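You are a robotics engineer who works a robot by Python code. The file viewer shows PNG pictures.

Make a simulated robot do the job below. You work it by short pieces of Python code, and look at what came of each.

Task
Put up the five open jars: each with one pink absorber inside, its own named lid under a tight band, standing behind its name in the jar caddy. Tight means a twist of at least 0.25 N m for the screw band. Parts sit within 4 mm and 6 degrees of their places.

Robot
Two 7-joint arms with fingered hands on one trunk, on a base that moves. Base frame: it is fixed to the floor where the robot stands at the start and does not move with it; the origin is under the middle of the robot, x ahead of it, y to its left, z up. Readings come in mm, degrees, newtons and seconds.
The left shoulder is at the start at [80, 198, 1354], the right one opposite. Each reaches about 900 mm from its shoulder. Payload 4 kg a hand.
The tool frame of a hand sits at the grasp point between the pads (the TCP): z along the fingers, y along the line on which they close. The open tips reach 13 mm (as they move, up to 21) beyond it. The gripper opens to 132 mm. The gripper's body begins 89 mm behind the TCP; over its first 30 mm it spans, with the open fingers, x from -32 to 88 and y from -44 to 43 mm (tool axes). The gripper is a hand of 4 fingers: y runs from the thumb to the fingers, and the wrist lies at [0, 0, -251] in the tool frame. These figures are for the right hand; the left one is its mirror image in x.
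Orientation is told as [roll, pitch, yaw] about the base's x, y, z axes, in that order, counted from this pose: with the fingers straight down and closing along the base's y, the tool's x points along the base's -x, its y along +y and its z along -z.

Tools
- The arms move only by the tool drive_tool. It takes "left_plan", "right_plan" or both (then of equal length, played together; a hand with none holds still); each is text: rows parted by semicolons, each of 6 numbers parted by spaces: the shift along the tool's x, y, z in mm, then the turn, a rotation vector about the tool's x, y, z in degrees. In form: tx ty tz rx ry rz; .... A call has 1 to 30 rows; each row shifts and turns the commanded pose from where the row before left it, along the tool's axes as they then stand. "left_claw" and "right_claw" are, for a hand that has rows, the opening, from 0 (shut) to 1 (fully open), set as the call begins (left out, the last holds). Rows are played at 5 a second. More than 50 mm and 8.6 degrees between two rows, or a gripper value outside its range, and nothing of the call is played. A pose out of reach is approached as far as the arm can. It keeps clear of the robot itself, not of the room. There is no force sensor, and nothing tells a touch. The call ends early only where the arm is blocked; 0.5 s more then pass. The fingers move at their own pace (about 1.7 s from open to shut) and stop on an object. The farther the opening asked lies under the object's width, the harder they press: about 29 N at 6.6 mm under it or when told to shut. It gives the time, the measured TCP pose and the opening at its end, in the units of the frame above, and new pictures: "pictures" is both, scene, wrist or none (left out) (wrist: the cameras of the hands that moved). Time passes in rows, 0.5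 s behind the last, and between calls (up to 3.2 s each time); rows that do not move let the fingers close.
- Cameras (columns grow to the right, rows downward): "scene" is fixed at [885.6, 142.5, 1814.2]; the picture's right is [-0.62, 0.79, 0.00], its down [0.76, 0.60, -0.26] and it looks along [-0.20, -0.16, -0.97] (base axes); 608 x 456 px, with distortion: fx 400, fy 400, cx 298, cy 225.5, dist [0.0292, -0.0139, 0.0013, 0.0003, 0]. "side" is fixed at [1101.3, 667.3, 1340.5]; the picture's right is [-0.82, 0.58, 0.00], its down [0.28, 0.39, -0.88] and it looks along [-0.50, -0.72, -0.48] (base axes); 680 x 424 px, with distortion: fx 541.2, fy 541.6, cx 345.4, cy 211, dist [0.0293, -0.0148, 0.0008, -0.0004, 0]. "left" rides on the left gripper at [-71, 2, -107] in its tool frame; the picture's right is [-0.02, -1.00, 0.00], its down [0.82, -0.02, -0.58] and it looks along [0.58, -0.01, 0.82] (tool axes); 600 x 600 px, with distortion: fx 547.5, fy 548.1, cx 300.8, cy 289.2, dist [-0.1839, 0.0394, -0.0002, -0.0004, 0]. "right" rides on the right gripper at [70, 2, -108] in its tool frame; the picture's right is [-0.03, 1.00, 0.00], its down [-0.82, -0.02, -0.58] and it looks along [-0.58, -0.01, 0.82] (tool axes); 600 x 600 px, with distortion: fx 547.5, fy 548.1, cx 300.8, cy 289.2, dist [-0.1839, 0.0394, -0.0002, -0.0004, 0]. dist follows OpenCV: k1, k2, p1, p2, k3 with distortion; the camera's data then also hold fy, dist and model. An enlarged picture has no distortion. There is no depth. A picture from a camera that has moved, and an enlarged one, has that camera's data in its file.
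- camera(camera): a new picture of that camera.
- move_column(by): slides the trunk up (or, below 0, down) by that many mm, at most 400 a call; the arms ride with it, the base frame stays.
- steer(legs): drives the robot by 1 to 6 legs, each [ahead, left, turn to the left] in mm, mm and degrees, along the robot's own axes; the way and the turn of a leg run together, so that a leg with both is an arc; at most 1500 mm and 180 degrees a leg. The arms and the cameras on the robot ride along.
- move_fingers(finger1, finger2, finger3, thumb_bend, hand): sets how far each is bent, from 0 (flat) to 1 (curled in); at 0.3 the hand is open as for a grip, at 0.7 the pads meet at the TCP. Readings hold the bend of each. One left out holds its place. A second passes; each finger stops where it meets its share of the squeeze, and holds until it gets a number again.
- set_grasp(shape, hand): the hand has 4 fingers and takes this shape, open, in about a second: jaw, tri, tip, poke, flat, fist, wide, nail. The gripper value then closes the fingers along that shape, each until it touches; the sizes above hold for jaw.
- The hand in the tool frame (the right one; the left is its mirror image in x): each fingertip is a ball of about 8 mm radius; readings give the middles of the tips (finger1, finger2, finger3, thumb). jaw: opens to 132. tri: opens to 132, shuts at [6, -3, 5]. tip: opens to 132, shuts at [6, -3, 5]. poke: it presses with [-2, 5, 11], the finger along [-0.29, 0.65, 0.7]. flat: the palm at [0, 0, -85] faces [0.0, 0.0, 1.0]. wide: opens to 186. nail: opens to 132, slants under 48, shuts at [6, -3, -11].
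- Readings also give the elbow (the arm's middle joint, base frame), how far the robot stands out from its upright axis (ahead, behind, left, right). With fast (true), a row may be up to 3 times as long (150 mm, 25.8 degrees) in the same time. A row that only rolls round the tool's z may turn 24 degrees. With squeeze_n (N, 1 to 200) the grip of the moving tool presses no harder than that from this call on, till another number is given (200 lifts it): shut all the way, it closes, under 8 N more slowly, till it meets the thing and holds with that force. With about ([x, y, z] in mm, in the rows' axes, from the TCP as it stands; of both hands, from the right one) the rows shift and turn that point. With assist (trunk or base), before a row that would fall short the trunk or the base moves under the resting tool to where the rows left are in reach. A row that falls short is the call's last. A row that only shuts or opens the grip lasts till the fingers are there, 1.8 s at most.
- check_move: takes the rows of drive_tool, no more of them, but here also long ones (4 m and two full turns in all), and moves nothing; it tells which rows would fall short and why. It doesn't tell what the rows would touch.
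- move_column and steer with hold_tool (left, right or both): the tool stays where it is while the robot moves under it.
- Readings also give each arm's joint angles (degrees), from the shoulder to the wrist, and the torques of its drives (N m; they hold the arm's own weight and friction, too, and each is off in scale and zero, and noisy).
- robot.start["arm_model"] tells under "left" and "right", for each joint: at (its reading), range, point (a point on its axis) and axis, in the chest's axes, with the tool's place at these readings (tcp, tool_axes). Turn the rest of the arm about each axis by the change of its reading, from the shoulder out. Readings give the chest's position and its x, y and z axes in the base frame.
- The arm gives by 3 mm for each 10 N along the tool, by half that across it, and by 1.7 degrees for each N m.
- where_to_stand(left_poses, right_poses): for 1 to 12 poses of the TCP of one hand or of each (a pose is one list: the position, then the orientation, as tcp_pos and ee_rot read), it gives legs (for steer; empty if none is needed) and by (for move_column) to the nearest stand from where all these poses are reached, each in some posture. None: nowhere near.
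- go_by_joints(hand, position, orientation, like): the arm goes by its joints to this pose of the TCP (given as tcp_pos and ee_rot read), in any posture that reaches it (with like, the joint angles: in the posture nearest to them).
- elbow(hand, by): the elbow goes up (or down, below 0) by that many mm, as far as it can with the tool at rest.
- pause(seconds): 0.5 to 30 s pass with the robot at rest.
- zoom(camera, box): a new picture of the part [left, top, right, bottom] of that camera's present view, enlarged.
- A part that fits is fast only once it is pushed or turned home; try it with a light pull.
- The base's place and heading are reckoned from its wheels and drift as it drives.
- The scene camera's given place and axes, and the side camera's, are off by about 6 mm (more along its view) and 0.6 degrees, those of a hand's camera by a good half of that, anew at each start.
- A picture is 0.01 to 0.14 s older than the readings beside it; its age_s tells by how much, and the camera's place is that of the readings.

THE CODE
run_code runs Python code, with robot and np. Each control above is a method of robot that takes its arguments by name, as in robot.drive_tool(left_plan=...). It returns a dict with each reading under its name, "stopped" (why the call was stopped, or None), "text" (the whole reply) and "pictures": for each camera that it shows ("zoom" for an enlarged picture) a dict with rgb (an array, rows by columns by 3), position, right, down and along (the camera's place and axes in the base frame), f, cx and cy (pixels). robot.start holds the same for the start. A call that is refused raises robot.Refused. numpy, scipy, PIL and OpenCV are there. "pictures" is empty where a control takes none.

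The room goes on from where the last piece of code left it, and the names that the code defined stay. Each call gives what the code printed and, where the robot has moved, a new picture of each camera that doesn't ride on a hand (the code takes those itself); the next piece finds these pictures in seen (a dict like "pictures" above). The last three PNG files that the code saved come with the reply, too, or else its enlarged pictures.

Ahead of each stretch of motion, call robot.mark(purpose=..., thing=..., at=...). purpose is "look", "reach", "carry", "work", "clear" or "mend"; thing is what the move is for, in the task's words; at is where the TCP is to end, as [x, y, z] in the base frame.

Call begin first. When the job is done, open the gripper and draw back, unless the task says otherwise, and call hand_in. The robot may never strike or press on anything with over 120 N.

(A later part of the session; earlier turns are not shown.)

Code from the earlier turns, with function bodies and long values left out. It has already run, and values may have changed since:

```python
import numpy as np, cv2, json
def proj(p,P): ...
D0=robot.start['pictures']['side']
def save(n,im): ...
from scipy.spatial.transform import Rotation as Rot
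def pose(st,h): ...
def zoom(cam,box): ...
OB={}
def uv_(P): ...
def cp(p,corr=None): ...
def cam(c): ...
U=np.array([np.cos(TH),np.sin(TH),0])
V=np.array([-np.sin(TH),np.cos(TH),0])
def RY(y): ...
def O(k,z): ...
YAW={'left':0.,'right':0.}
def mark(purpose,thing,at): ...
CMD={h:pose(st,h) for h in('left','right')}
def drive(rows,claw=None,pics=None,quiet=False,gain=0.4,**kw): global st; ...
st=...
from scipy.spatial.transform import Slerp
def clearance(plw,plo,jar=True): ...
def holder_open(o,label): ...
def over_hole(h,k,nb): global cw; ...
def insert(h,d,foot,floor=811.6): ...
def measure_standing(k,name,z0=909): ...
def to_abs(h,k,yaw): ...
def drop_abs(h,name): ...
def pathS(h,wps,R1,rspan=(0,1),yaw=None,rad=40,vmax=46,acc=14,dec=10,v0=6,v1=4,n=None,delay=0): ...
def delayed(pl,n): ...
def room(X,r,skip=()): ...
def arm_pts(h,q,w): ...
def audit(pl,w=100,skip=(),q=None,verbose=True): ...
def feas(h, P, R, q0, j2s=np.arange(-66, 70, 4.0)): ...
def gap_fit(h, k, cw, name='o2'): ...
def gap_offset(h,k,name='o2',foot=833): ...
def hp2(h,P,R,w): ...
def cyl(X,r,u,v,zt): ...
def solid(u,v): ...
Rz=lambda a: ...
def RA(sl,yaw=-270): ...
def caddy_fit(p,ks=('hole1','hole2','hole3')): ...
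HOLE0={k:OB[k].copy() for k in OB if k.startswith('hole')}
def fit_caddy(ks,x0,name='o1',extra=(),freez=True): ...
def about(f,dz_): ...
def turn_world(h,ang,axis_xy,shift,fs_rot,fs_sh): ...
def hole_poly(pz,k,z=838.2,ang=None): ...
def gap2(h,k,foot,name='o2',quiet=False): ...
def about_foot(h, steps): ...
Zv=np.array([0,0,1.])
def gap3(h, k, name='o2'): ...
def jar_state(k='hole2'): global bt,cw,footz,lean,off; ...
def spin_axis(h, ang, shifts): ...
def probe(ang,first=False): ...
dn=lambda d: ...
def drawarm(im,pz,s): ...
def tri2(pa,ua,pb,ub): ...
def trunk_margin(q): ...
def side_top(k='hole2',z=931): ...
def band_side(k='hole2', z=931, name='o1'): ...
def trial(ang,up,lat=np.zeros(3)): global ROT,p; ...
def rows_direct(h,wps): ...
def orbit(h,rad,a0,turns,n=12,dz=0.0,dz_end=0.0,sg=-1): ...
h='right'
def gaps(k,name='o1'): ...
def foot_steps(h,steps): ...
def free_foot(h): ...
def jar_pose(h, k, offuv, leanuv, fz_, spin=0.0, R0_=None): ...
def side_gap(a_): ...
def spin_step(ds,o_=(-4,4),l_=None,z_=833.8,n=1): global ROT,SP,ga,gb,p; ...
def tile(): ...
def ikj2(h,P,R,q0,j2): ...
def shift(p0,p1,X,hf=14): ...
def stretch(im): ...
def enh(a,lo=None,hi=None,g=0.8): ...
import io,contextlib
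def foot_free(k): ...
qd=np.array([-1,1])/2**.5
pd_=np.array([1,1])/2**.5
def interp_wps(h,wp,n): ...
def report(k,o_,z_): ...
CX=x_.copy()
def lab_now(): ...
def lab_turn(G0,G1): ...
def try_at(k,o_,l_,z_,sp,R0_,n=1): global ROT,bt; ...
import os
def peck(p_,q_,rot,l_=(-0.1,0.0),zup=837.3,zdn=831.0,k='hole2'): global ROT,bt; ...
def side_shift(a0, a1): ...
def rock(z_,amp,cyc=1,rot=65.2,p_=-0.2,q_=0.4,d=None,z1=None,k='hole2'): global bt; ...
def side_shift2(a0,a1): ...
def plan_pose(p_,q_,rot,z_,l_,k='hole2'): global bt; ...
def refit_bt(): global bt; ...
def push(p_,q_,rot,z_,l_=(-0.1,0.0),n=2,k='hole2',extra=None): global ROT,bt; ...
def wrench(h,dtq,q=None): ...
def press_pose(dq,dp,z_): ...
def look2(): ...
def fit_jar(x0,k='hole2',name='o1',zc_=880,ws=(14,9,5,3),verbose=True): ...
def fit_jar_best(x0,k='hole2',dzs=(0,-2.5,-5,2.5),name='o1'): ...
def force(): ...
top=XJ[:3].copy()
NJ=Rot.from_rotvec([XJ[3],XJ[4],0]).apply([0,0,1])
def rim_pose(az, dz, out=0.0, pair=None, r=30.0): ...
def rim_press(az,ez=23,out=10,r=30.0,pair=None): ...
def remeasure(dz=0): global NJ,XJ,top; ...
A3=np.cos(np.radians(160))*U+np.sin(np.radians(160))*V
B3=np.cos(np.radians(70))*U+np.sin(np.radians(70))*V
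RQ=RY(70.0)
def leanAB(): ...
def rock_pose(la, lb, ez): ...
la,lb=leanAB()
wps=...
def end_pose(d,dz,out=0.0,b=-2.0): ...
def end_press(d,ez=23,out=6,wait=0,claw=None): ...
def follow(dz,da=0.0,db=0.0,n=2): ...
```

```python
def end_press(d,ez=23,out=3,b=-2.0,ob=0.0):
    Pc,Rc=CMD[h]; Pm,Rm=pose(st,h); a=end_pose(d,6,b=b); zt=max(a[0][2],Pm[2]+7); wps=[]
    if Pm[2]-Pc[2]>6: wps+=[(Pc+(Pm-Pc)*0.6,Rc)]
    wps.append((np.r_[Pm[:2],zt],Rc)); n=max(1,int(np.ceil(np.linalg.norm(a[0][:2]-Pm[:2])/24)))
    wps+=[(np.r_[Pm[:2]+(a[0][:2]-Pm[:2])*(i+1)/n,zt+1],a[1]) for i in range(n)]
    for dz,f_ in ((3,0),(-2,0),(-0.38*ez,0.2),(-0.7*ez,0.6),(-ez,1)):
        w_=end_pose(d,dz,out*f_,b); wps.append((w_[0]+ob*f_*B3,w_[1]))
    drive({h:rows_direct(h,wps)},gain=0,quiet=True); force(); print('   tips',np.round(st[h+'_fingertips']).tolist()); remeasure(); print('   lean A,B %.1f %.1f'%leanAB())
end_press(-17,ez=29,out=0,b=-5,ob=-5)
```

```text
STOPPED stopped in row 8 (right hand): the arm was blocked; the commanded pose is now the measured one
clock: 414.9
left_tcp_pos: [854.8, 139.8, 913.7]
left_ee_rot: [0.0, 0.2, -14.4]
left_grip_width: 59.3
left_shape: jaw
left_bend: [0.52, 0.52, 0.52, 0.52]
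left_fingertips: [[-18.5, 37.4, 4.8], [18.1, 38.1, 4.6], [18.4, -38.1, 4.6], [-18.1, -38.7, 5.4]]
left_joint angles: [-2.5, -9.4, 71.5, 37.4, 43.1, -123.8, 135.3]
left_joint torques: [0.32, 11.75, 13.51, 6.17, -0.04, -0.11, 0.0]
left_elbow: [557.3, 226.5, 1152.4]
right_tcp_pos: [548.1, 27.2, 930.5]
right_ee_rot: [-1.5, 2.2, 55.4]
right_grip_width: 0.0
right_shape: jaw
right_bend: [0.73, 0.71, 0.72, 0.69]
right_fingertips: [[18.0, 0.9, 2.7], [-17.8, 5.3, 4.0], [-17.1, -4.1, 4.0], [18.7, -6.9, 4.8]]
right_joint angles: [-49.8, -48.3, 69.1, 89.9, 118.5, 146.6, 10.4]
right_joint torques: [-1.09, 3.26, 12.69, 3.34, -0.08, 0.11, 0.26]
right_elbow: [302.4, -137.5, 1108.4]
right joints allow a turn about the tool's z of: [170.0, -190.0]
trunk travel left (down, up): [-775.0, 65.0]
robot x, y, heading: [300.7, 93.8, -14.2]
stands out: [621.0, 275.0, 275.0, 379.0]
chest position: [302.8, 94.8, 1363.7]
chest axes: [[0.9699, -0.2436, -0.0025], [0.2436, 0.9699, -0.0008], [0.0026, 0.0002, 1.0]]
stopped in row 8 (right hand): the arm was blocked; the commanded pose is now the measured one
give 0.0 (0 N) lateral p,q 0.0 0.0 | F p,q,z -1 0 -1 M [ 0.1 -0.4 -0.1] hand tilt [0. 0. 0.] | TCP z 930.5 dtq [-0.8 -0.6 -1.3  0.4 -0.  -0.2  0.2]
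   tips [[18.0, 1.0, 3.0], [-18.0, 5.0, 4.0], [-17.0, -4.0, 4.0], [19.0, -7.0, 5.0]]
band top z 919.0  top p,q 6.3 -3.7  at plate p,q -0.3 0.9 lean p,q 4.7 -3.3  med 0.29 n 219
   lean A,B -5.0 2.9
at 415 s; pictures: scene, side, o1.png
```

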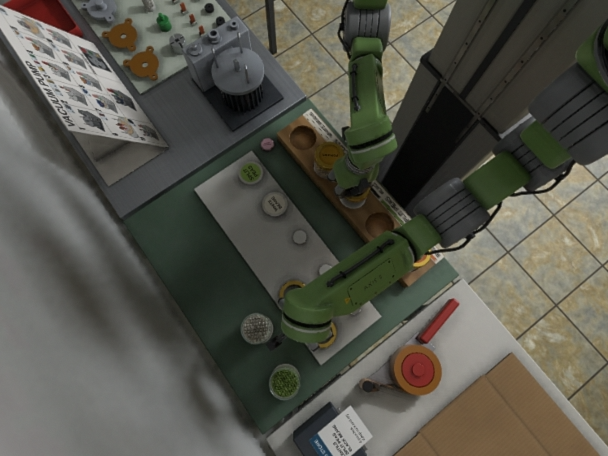

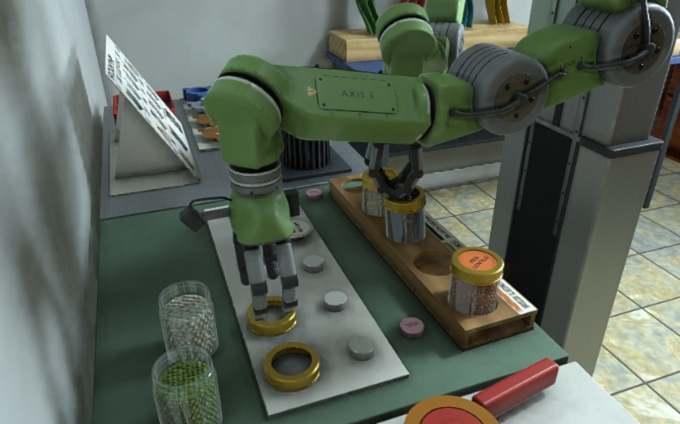

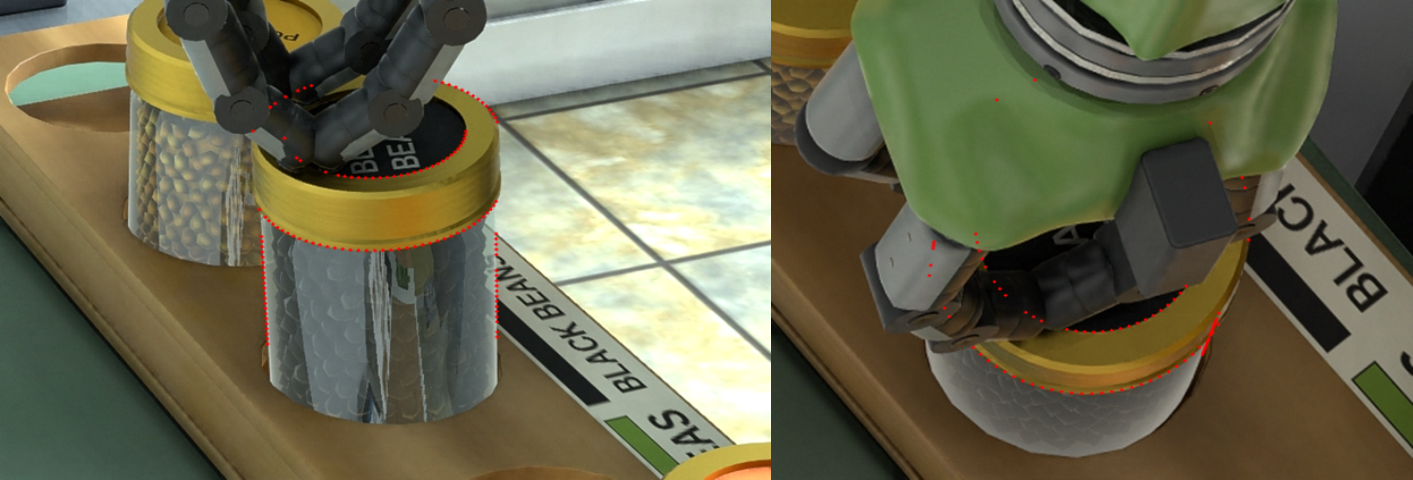

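```python
end_press(22,ez=25,out=7,b=-3,ob=-2)
```

```text
STOPPED stopped in row 8 (right hand): the arm was blocked; the commanded pose is now the measured one
clock: 417.2
left_tcp_pos: [852.6, 140.4, 913.2]
left_ee_rot: [-0.1, 0.1, -14.4]
left_grip_width: 59.3
left_shape: jaw
left_bend: [0.52, 0.52, 0.52, 0.52]
left_fingertips: [[-18.5, 37.4, 4.8], [18.1, 38.1, 4.6], [18.4, -38.1, 4.6], [-18.1, -38.7, 5.4]]
left_joint angles: [-2.5, -9.0, 69.9, 39.6, 44.0, -125.2, 136.2]
left_joint torques: [0.44, 11.14, 13.47, 6.52, 0.05, -0.13, -0.03]
left_elbow: [557.4, 229.5, 1145.7]
right_tcp_pos: [513.0, 54.9, 934.0]
right_ee_rot: [-1.8, 1.2, 55.6]
right_grip_width: 0.0
right_shape: jaw
right_bend: [0.73, 0.72, 0.72, 0.69]
right_fingertips: [[18.0, 0.9, 2.7], [-17.8, 5.3, 4.0], [-17.1, -4.1, 4.0], [19.2, -8.0, 5.7]]
right_joint angles: [-59.3, -49.3, 66.4, 95.2, 116.9, 149.0, 17.8]
right_joint torques: [-1.34, 3.43, 11.73, 2.12, 0.2, 0.28, 0.19]
right_elbow: [294.4, -146.9, 1102.4]
right joints allow a turn about the tool's z of: [160.0, -200.0]
trunk travel left (down, up): [-773.0, 67.0]
robot x, y, heading: [300.6, 94.0, -14.2]
stands out: [620.0, 275.0, 275.0, 392.0]
chest position: [301.7, 95.0, 1359.9]
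chest axes: [[0.9699, -0.2436, -0.0017], [0.2436, 0.9699, -0.0013], [0.0019, 0.0009, 1.0]]
stopped in row 8 (right hand): the arm was blocked; the commanded pose is now the measured one
give 0.0 (0 N) lateral p,q 0.0 0.0 | F p,q,z 1 2 -5 M [ 0.1 -0.2 -0.1] hand tilt [0. 0. 0.] | TCP z 934.0 dtq [-1.1 -0.4 -2.3 -0.8  0.2 -0.   0.1]
   tips [[18.0, 1.0, 3.0], [-18.0, 5.0, 4.0], [-17.0, -4.0, 4.0], [19.0, -8.0, 6.0]]
band top z 918.8  top p,q 6.2 -2.3  at plate p,q -0.2 1.2 lean p,q 4.6 -2.4  med 0.27 n 278
   lean A,B -4.1 3.1
at 417 s; pictures: scene, side, o1.png
```

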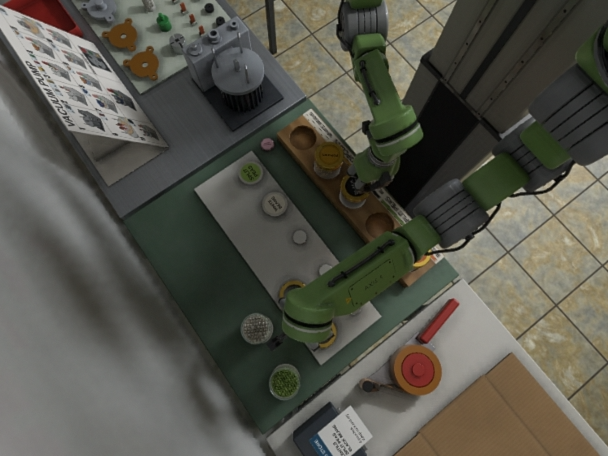

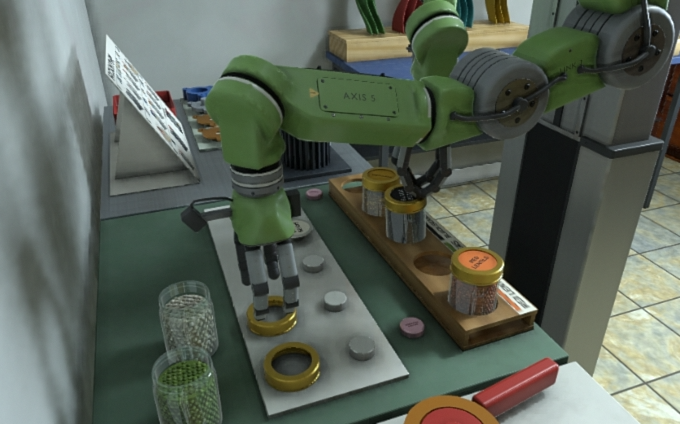

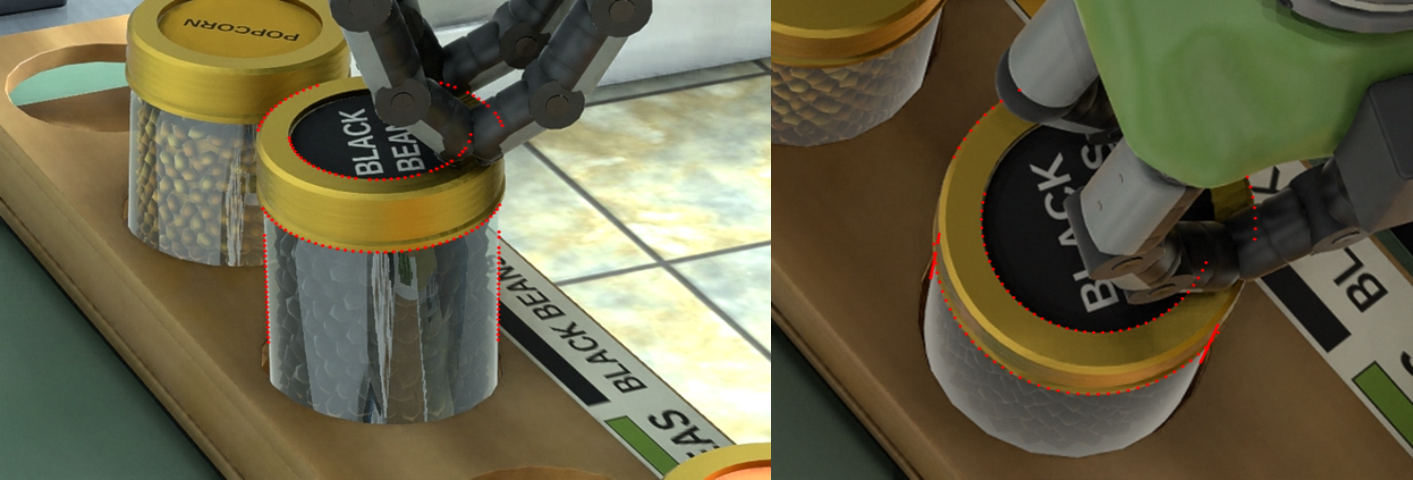

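```python
def az_press(az,d=21.0,ez=24,out=4):
    e=np.cos(np.radians(az))*U+np.sin(np.radians(az))*V; t_=np.cross(Zv,e)
    yaw=az-90; yaw-=180*round((yaw-YAW[h])/180)
    R_=Rot.from_rotvec(np.cross(Zv,(NJ@t_)*t_)).as_matrix()@RY(yaw)
    c=top+d*e; c[2]-=(d+5)*(e@NJ)/NJ[2]
    at=lambda dz,o_=0.0:(c+o_*e+np.array([0,0,13.0+dz]),R_)
    Pc,Rc=CMD[h]; Pm,Rm=pose(st,h); zt=max(at(5)[0][2],Pm[2]+6); wps=[]
    if Pm[2]-Pc[2]>6: wps+=[(Pc+(Pm-Pc)*0.6,Rc)]
    wps.append((np.r_[Pm[:2],zt],Rc)); ang=np.degrees(Rot.from_matrix(Rc.T@R_).magnitude())
    n=max(1,int(np.ceil(np.linalg.norm(c[:2]-Pm[:2])/24)),int(np.ceil(ang/8.3))); sl=Slerp([0,1],Rot.from_matrix([Rc,R_]))
    wps+=[(np.r_[Pm[:2]+(c[:2]-Pm[:2])*(i+1)/n,zt+1],sl((i+1)/n).as_matrix()) for i in range(n)]
    wps+=[at(dz,o_*out) for dz,o_ in ((3,0),(-2,0),(-9,0),(-0.68*ez,0.3),(-0.88*ez,0.7),(-ez,1))]
    qs=audit(dict(h=h,wps=wps),verbose=False); assert min(trunk_margin(q) for q in qs)>5
    mark('work','press the black bean jar down into its hole',at(0)[0])
    with contextlib.redirect_stdout(io.StringIO()): drive({h:rows_direct(h,wps)},gain=0,quiet=True)
    YAW[h]=yaw; print('stopped:',st['stopped']); force(); print('   tips',np.round(st[h+'_fingertips']).tolist()); remeasure(); print('   lean %.1f deg, high side at azimuth %.0f'%high_side())
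def high_side():
    L=uv_(NJ[:2]); return float(np.degrees(np.linalg.norm(L))),float(np.degrees(np.arctan2(-L[1],-L[0]))%360)
print(high_side())
az_press(203,d=21,ez=24,out=4)
```

```text
(5.173905601360492, 197.02210737584755)
stopped: None
give 21.5 (72 N) lateral p,q 2.3 -1.8 | F p,q,z -10 4 -49 M [ 1.3 -1.7  0. ] hand tilt [ 1.9 -0.9 -0.4] | TCP z 931.6 dtq [ -4.  -12.4 -28.3 -10.8   0.9   0.1   0.1]
   tips [[18.0, 1.0, 2.0], [-18.0, 5.0, 3.0], [-18.0, -4.0, 3.0], [19.0, -8.0, 6.0]]
band top z 918.6  top p,q 5.6 -1.6  at plate p,q -0.1 1.3 lean p,q 4.0 -2.1  med 0.26 n 270
   lean 4.5 deg, high side at azimuth 198
at 420 s; pictures: scene, side, o1.png
```

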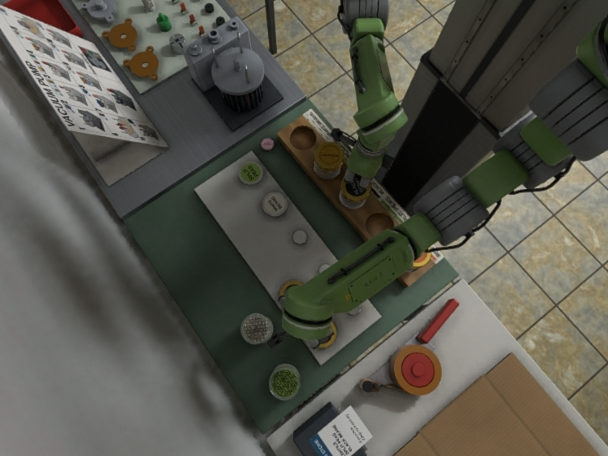

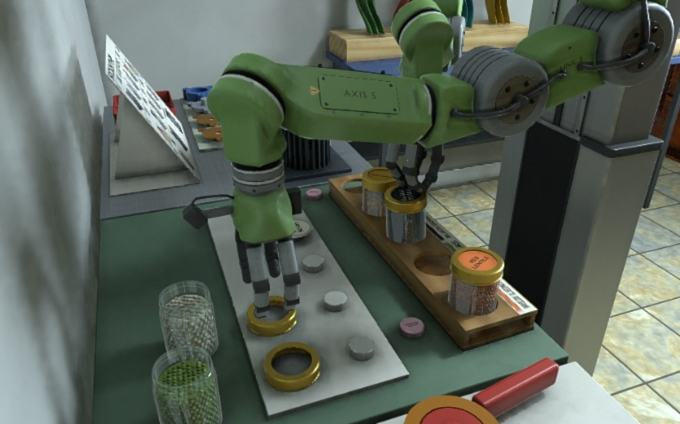

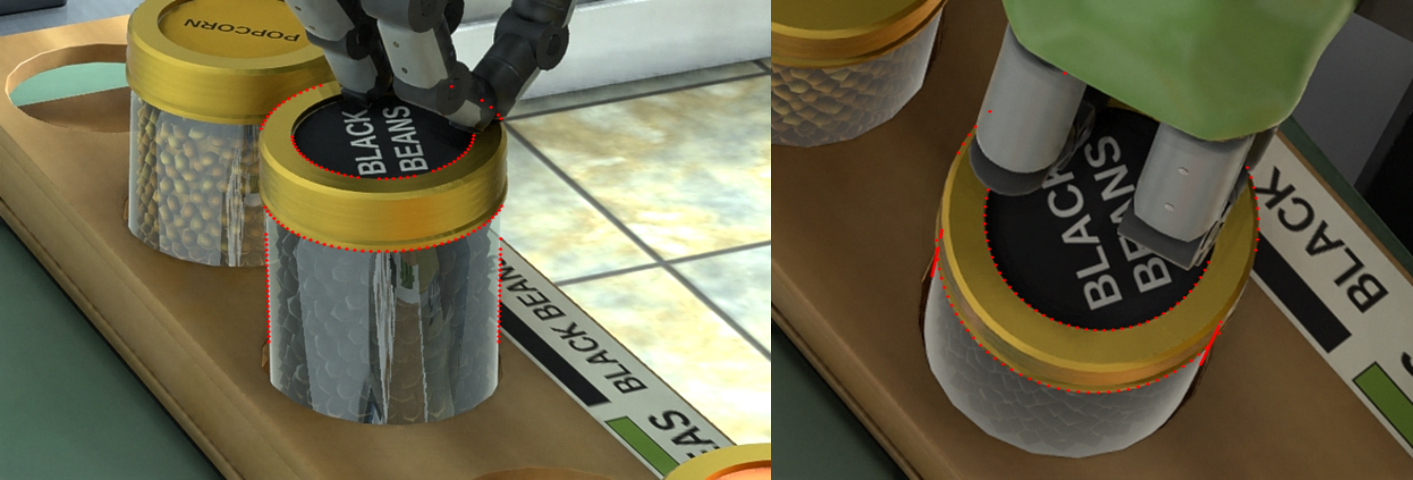

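```python
az_press(140,d=22,ez=30,out=7)
```

```text
stopped: stopped in row 16 (right hand): the arm was blocked; the commanded pose is now the measured one
give 0.0 (0 N) lateral p,q 0.0 0.0 | F p,q,z 2 2 -6 M [ 0.1 -0.1 -0.1] hand tilt [0. 0. 0.] | TCP z 927.2 dtq [-0.5  0.2 -2.5 -0.7  0.2 -0.1  0.1]
   tips [[18.0, 1.0, 2.0], [-18.0, 5.0, 4.0], [-18.0, -4.0, 4.0], [18.0, -8.0, 5.0]]
band top z 914.3  top p,q 5.5 1.9  at plate p,q -0.1 1.4 lean p,q 4.2 0.4  med 0.27 n 261
   lean 4.2 deg, high side at azimuth 230
at 424 s; pictures: scene, side, o1.png
```

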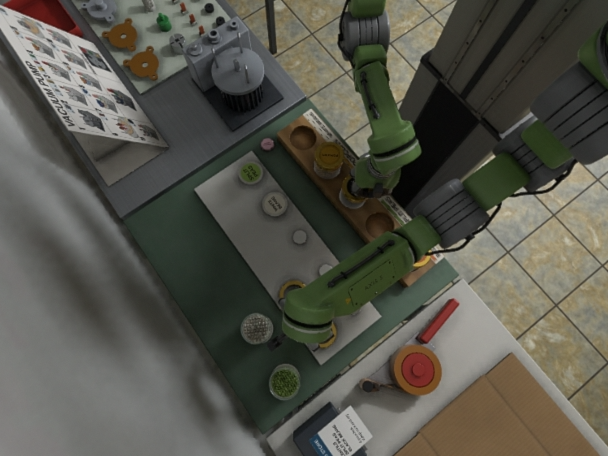

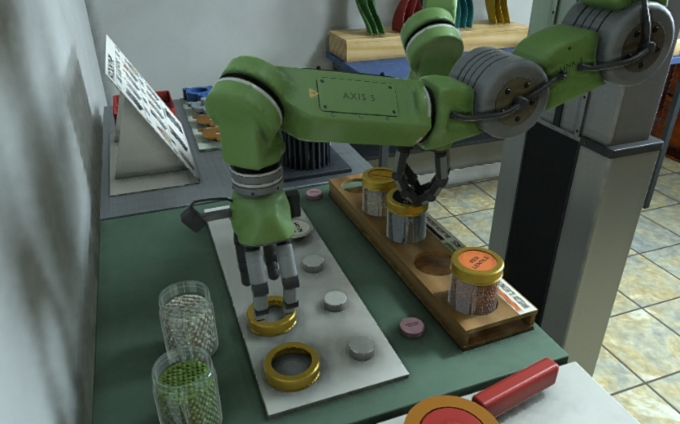

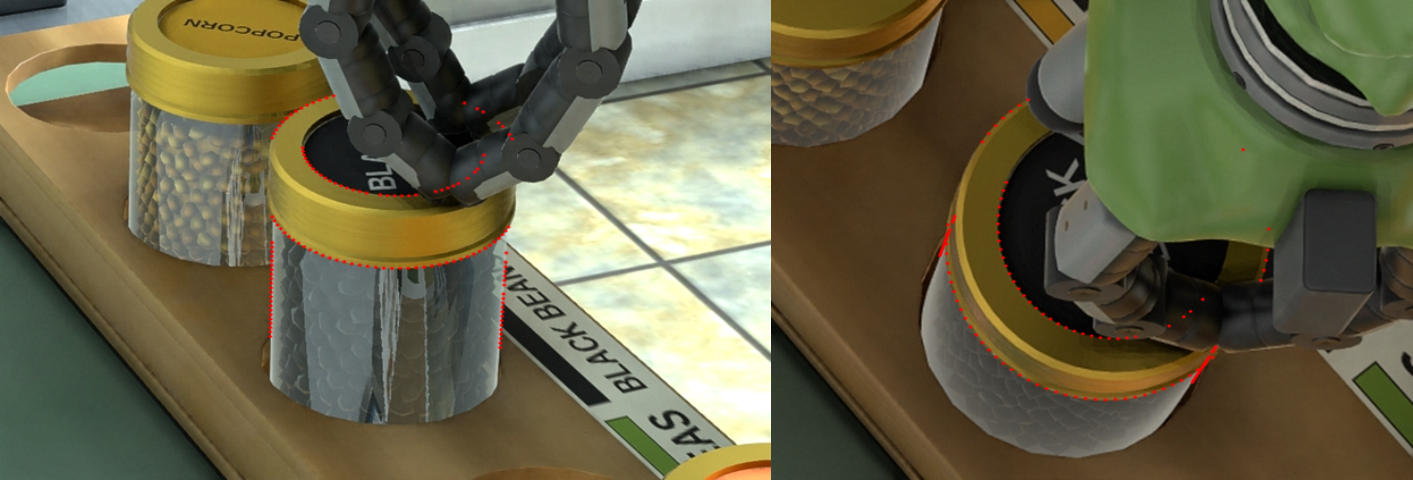

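```python
az_press(298,d=19,ez=29,out=2)
```

```text
stopped: stopped in row 10 (right hand): the arm was blocked; the commanded pose is now the measured one
give 0.0 (0 N) lateral p,q 0.0 0.0 | F p,q,z 1 2 -9 M [ 0.2 -0.5 -0.1] hand tilt [0. 0. 0.] | TCP z 928.2 dtq [-1.4 -0.9 -4.9 -0.8  0.1 -0.3  0.1]
   tips [[18.0, 1.0, 2.0], [-18.0, 5.0, 4.0], [-18.0, -4.0, 4.0], [19.0, -8.0, 5.0]]
band top z 914.1  top p,q 5.8 1.3  at plate p,q -0.1 1.4 lean p,q 4.4 -0.1  med 0.26 n 247
   lean 4.4 deg, high side at azimuth 224
at 426 s; pictures: scene, side, o1.png
```

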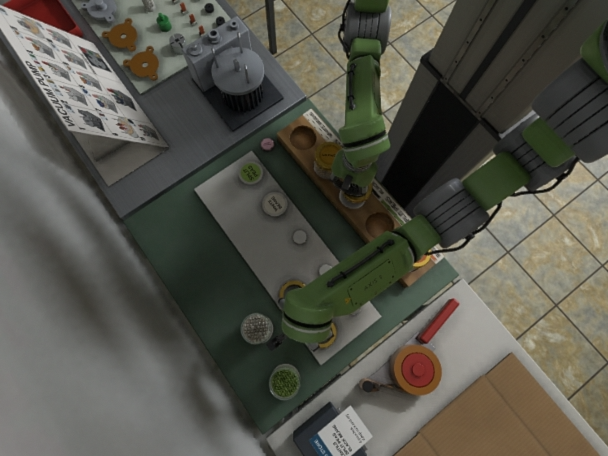

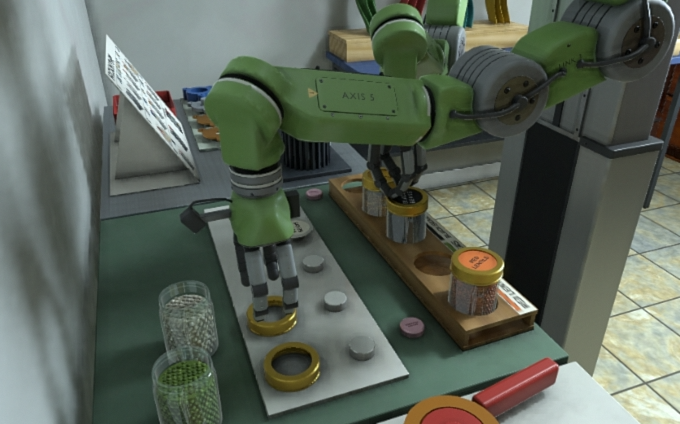

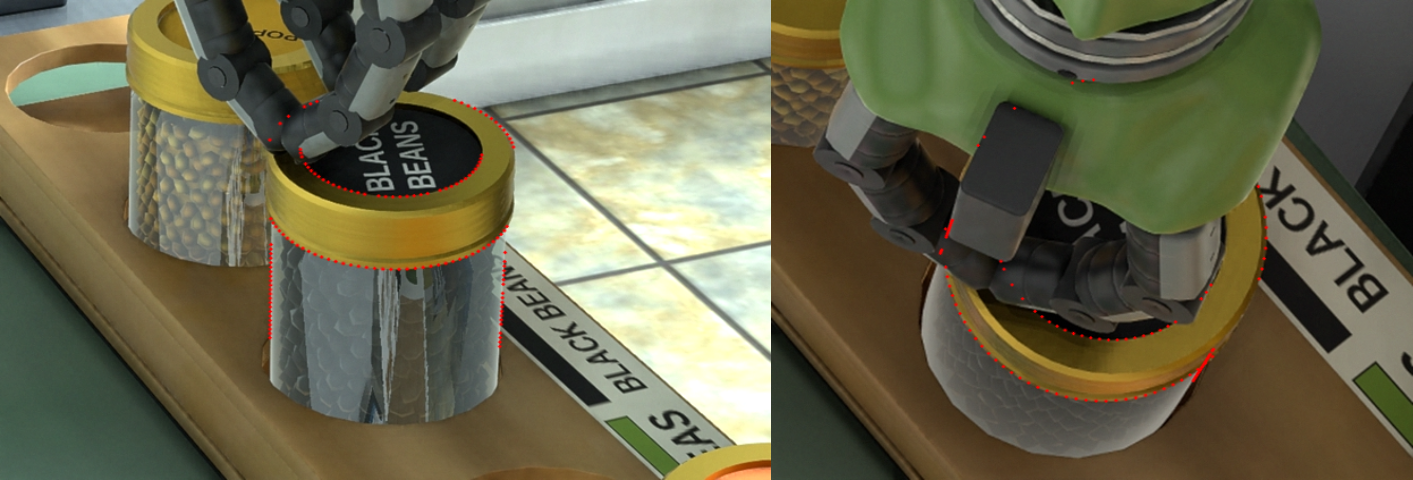

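```python
az_press(335,d=19,ez=30,out=2)
```

```text
stopped: stopped in row 12 (right hand): the arm was blocked; the commanded pose is now the measured one
give 0.0 (0 N) lateral p,q 0.0 0.0 | F p,q,z 1 1 -3 M [ 0.1 -0.2 -0.1] hand tilt [0. 0. 0.] | TCP z 923.6 dtq [-0.5 -0.5 -1.3 -0.2  0.  -0.2  0.1]
   tips [[18.0, 1.0, 2.0], [-18.0, 5.0, 4.0], [-18.0, -4.0, 4.0], [19.0, -7.0, 4.0]]
band top z 912.5  top p,q 8.4 -1.2  at plate p,q 0.6 1.5 lean p,q 6.0 -2.1  med 0.32 n 211
   lean 6.3 deg, high side at azimuth 206
at 429 s; pictures: scene, side, o1.png
```

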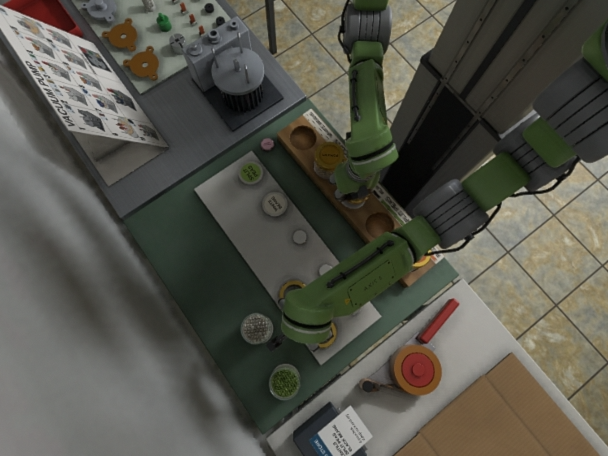

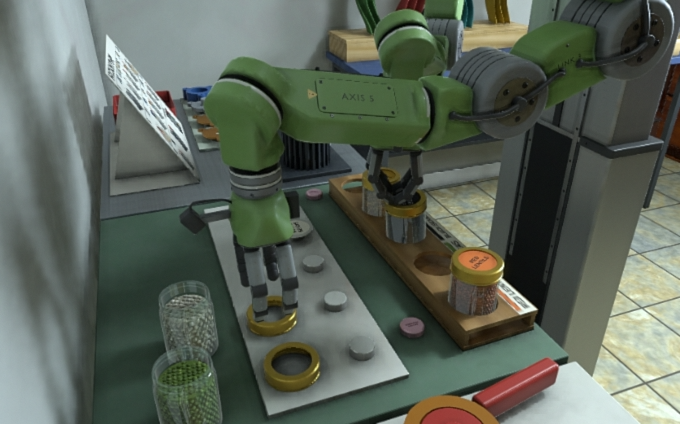

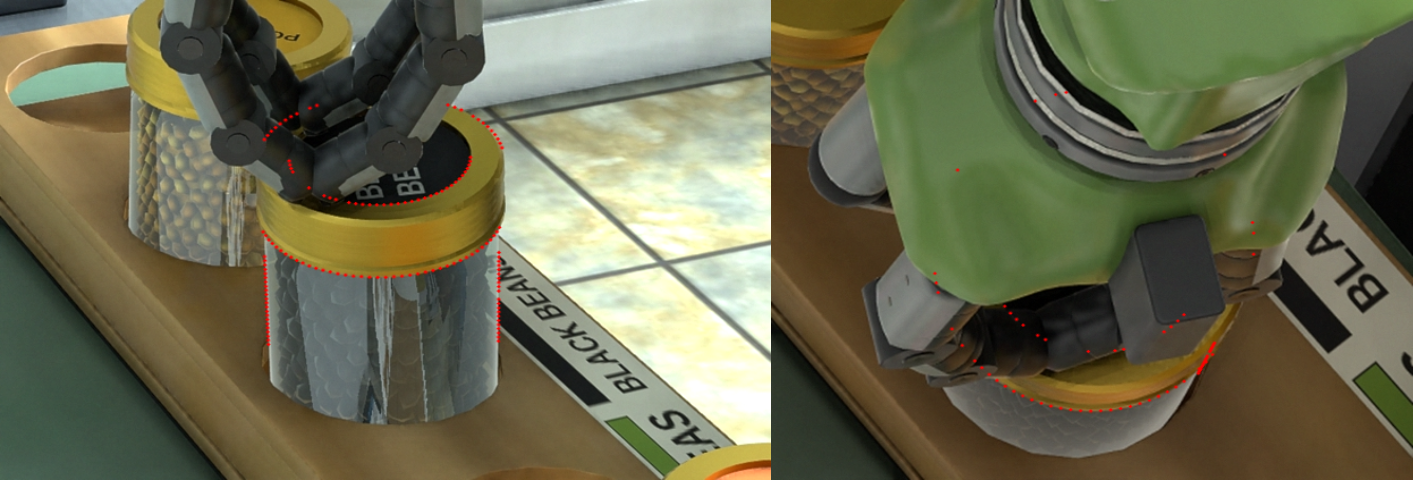

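```python
az_press(152,d=22,ez=31,out=8)
```

```text
stopped: stopped in row 9 (right hand): the arm was blocked; the commanded pose is now the measured one
give 0.0 (0 N) lateral p,q 0.0 0.0 | F p,q,z 0 3 -6 M [ 0.1 -0.4 -0. ] hand tilt [0. 0. 0.] | TCP z 924.1 dtq [-1.7 -0.6 -3.  -0.8  0.3  0.   0.1]
   tips [[18.0, 0.0, 2.0], [-18.0, 5.0, 4.0], [-18.0, -4.0, 4.0], [18.0, -8.0, 4.0]]
band top z 910.9  top p,q 8.0 1.8  at plate p,q 0.6 1.7 lean p,q 5.8 0.1  med 0.27 n 254
   lean 5.8 deg, high side at azimuth 226
at 432 s; pictures: scene, side, o1.png
```

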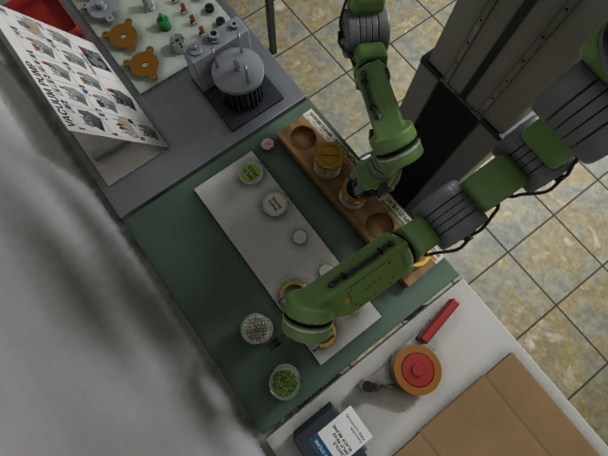

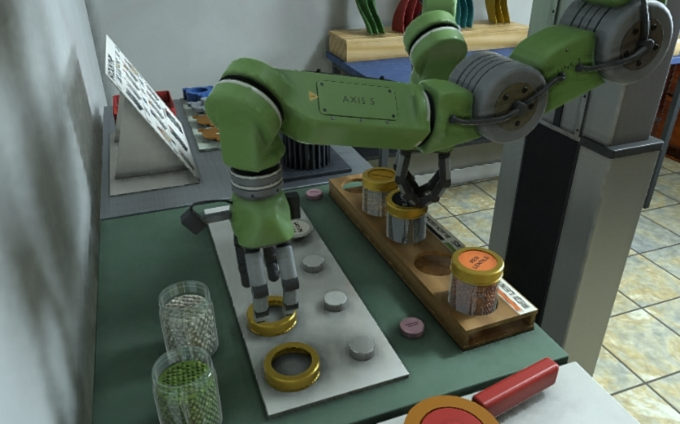

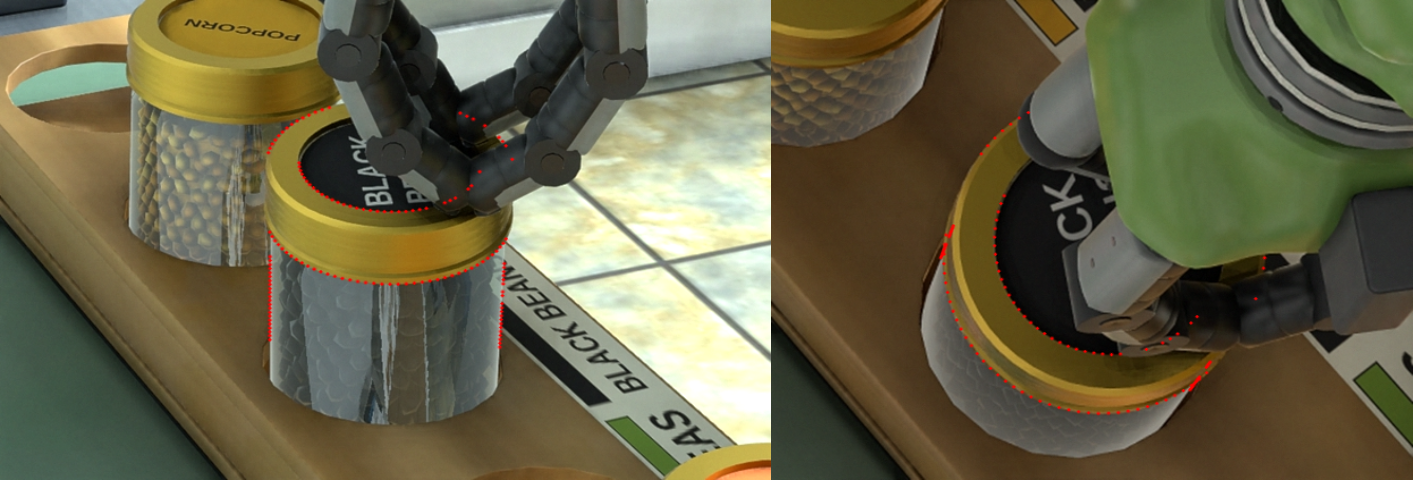

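```python
az_press(224,d=21,ez=31,out=9)
```

```text
stopped: stopped in row 16 (right hand): the arm was blocked; the commanded pose is now the measured one
give 0.0 (0 N) lateral p,q 0.0 0.0 | F p,q,z -3 -0 -7 M [ 0.3 -0.6 -0.1] hand tilt [0. 0. 0.] | TCP z 924.6 dtq [-1.2 -2.8 -5.2 -1.1 -0.2 -0.3  0.1]
   tips [[19.0, 0.0, 3.0], [-18.0, 5.0, 3.0], [-18.0, -4.0, 4.0], [19.0, -8.0, 4.0]]
band top z 910.8  top p,q 7.4 1.7  at plate p,q 0.5 1.7 lean p,q 5.5 -0.0  med 0.26 n 271
   lean 5.5 deg, high side at azimuth 225
at 435 s; pictures: scene, side, o1.png
```

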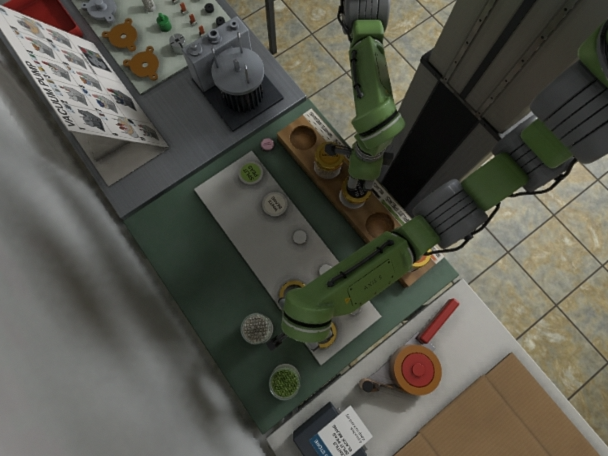

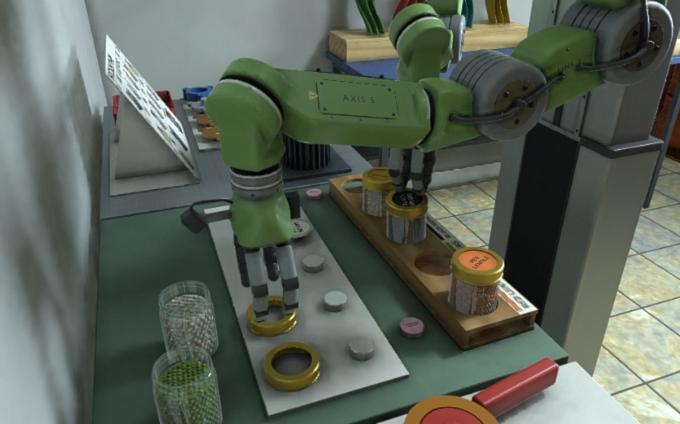

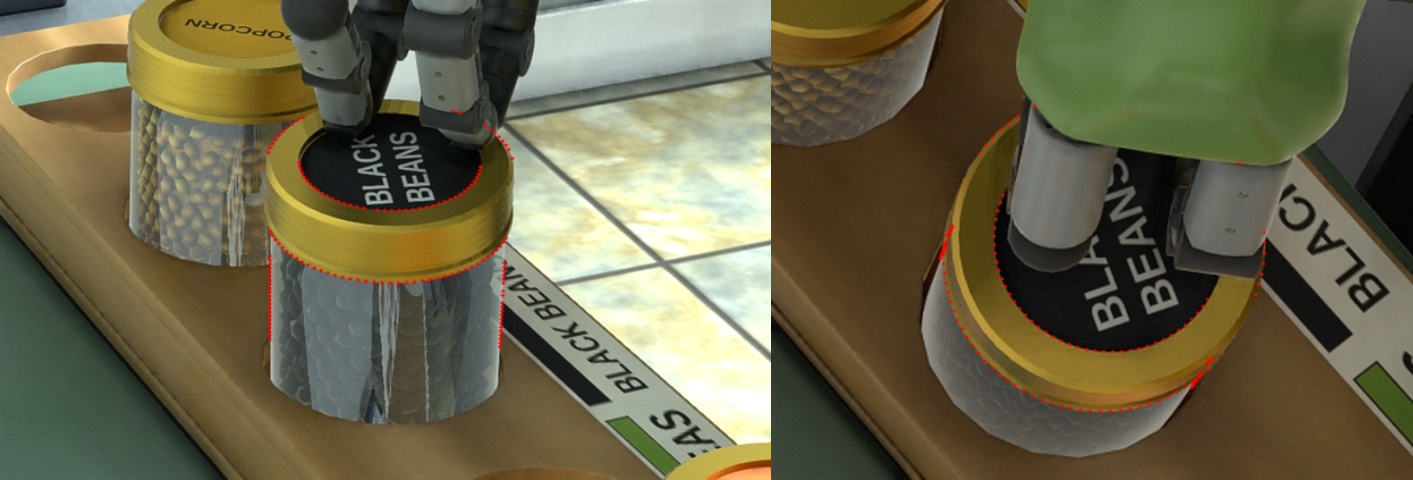

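```python
old={k:OB[k].copy() for k in HOLE0}
ex=[]
for k in ('hole0','hole3'):
    u,v=proj(cp(D0),O(k,838))[0]; ex.append((k,zoom('side',[u-30,v-19,u+30,v+19])))
x_=fit_caddy(['hole0','hole3'],CX,name='o3',extra=ex)
print({k:(round(float(uv_(OB[k]-old[k])@pd_),2),round(float(uv_(OB[k]-old[k])@qd),2)) for k in HOLE0})
CX=x_.copy()
remeasure(); os.remove('o1.png')
XP,_=fit_jar(np.r_[OB['hole1'],908,0,0],'hole1',None); XL,_=fit_jar(np.r_[OB['hole4'],908,0,0],'hole4',None)
gM,_=gaps('hole2','o1')
p=cam('right'); save('o2',np.clip(cv2.resize(p['rgb'],None,fx=1.5,fy=1.5)*1.6,0,255).astype(np.uint8))
```

```text
caddy shift UV [ 1.19 -4.02] turn 1.66 dz -0.11 [('hole0:top', 'scene', 0.12), ('hole3:top', 'scene', 0.21), ('hole0:top', 'side', 0.18), ('hole3:top', 'side', 0.1)]
{'hole0': (0.5, 1.14), 'hole1': (0.49, 1.16), 'hole2': (0.47, 1.17), 'hole3': (0.45, 1.19), 'hole4': (0.44, 1.2)}
band top z 910.9  top p,q 7.1 0.5  at plate p,q 0.0 0.6 lean p,q 5.6 -0.0  med 0.27 n 276
band top z 908.5  top p,q 0.9 -0.1  at plate p,q 0.9 -0.1 lean p,q 0.0 0.0  med 0.26 n 250
band top z 908.5  top p,q -0.5 -0.7  at plate p,q -0.5 -0.7 lean p,q -0.0 0.0  med 0.24 n 200
at 435 s; pictures: o3.png, o1.png, o2.png
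```

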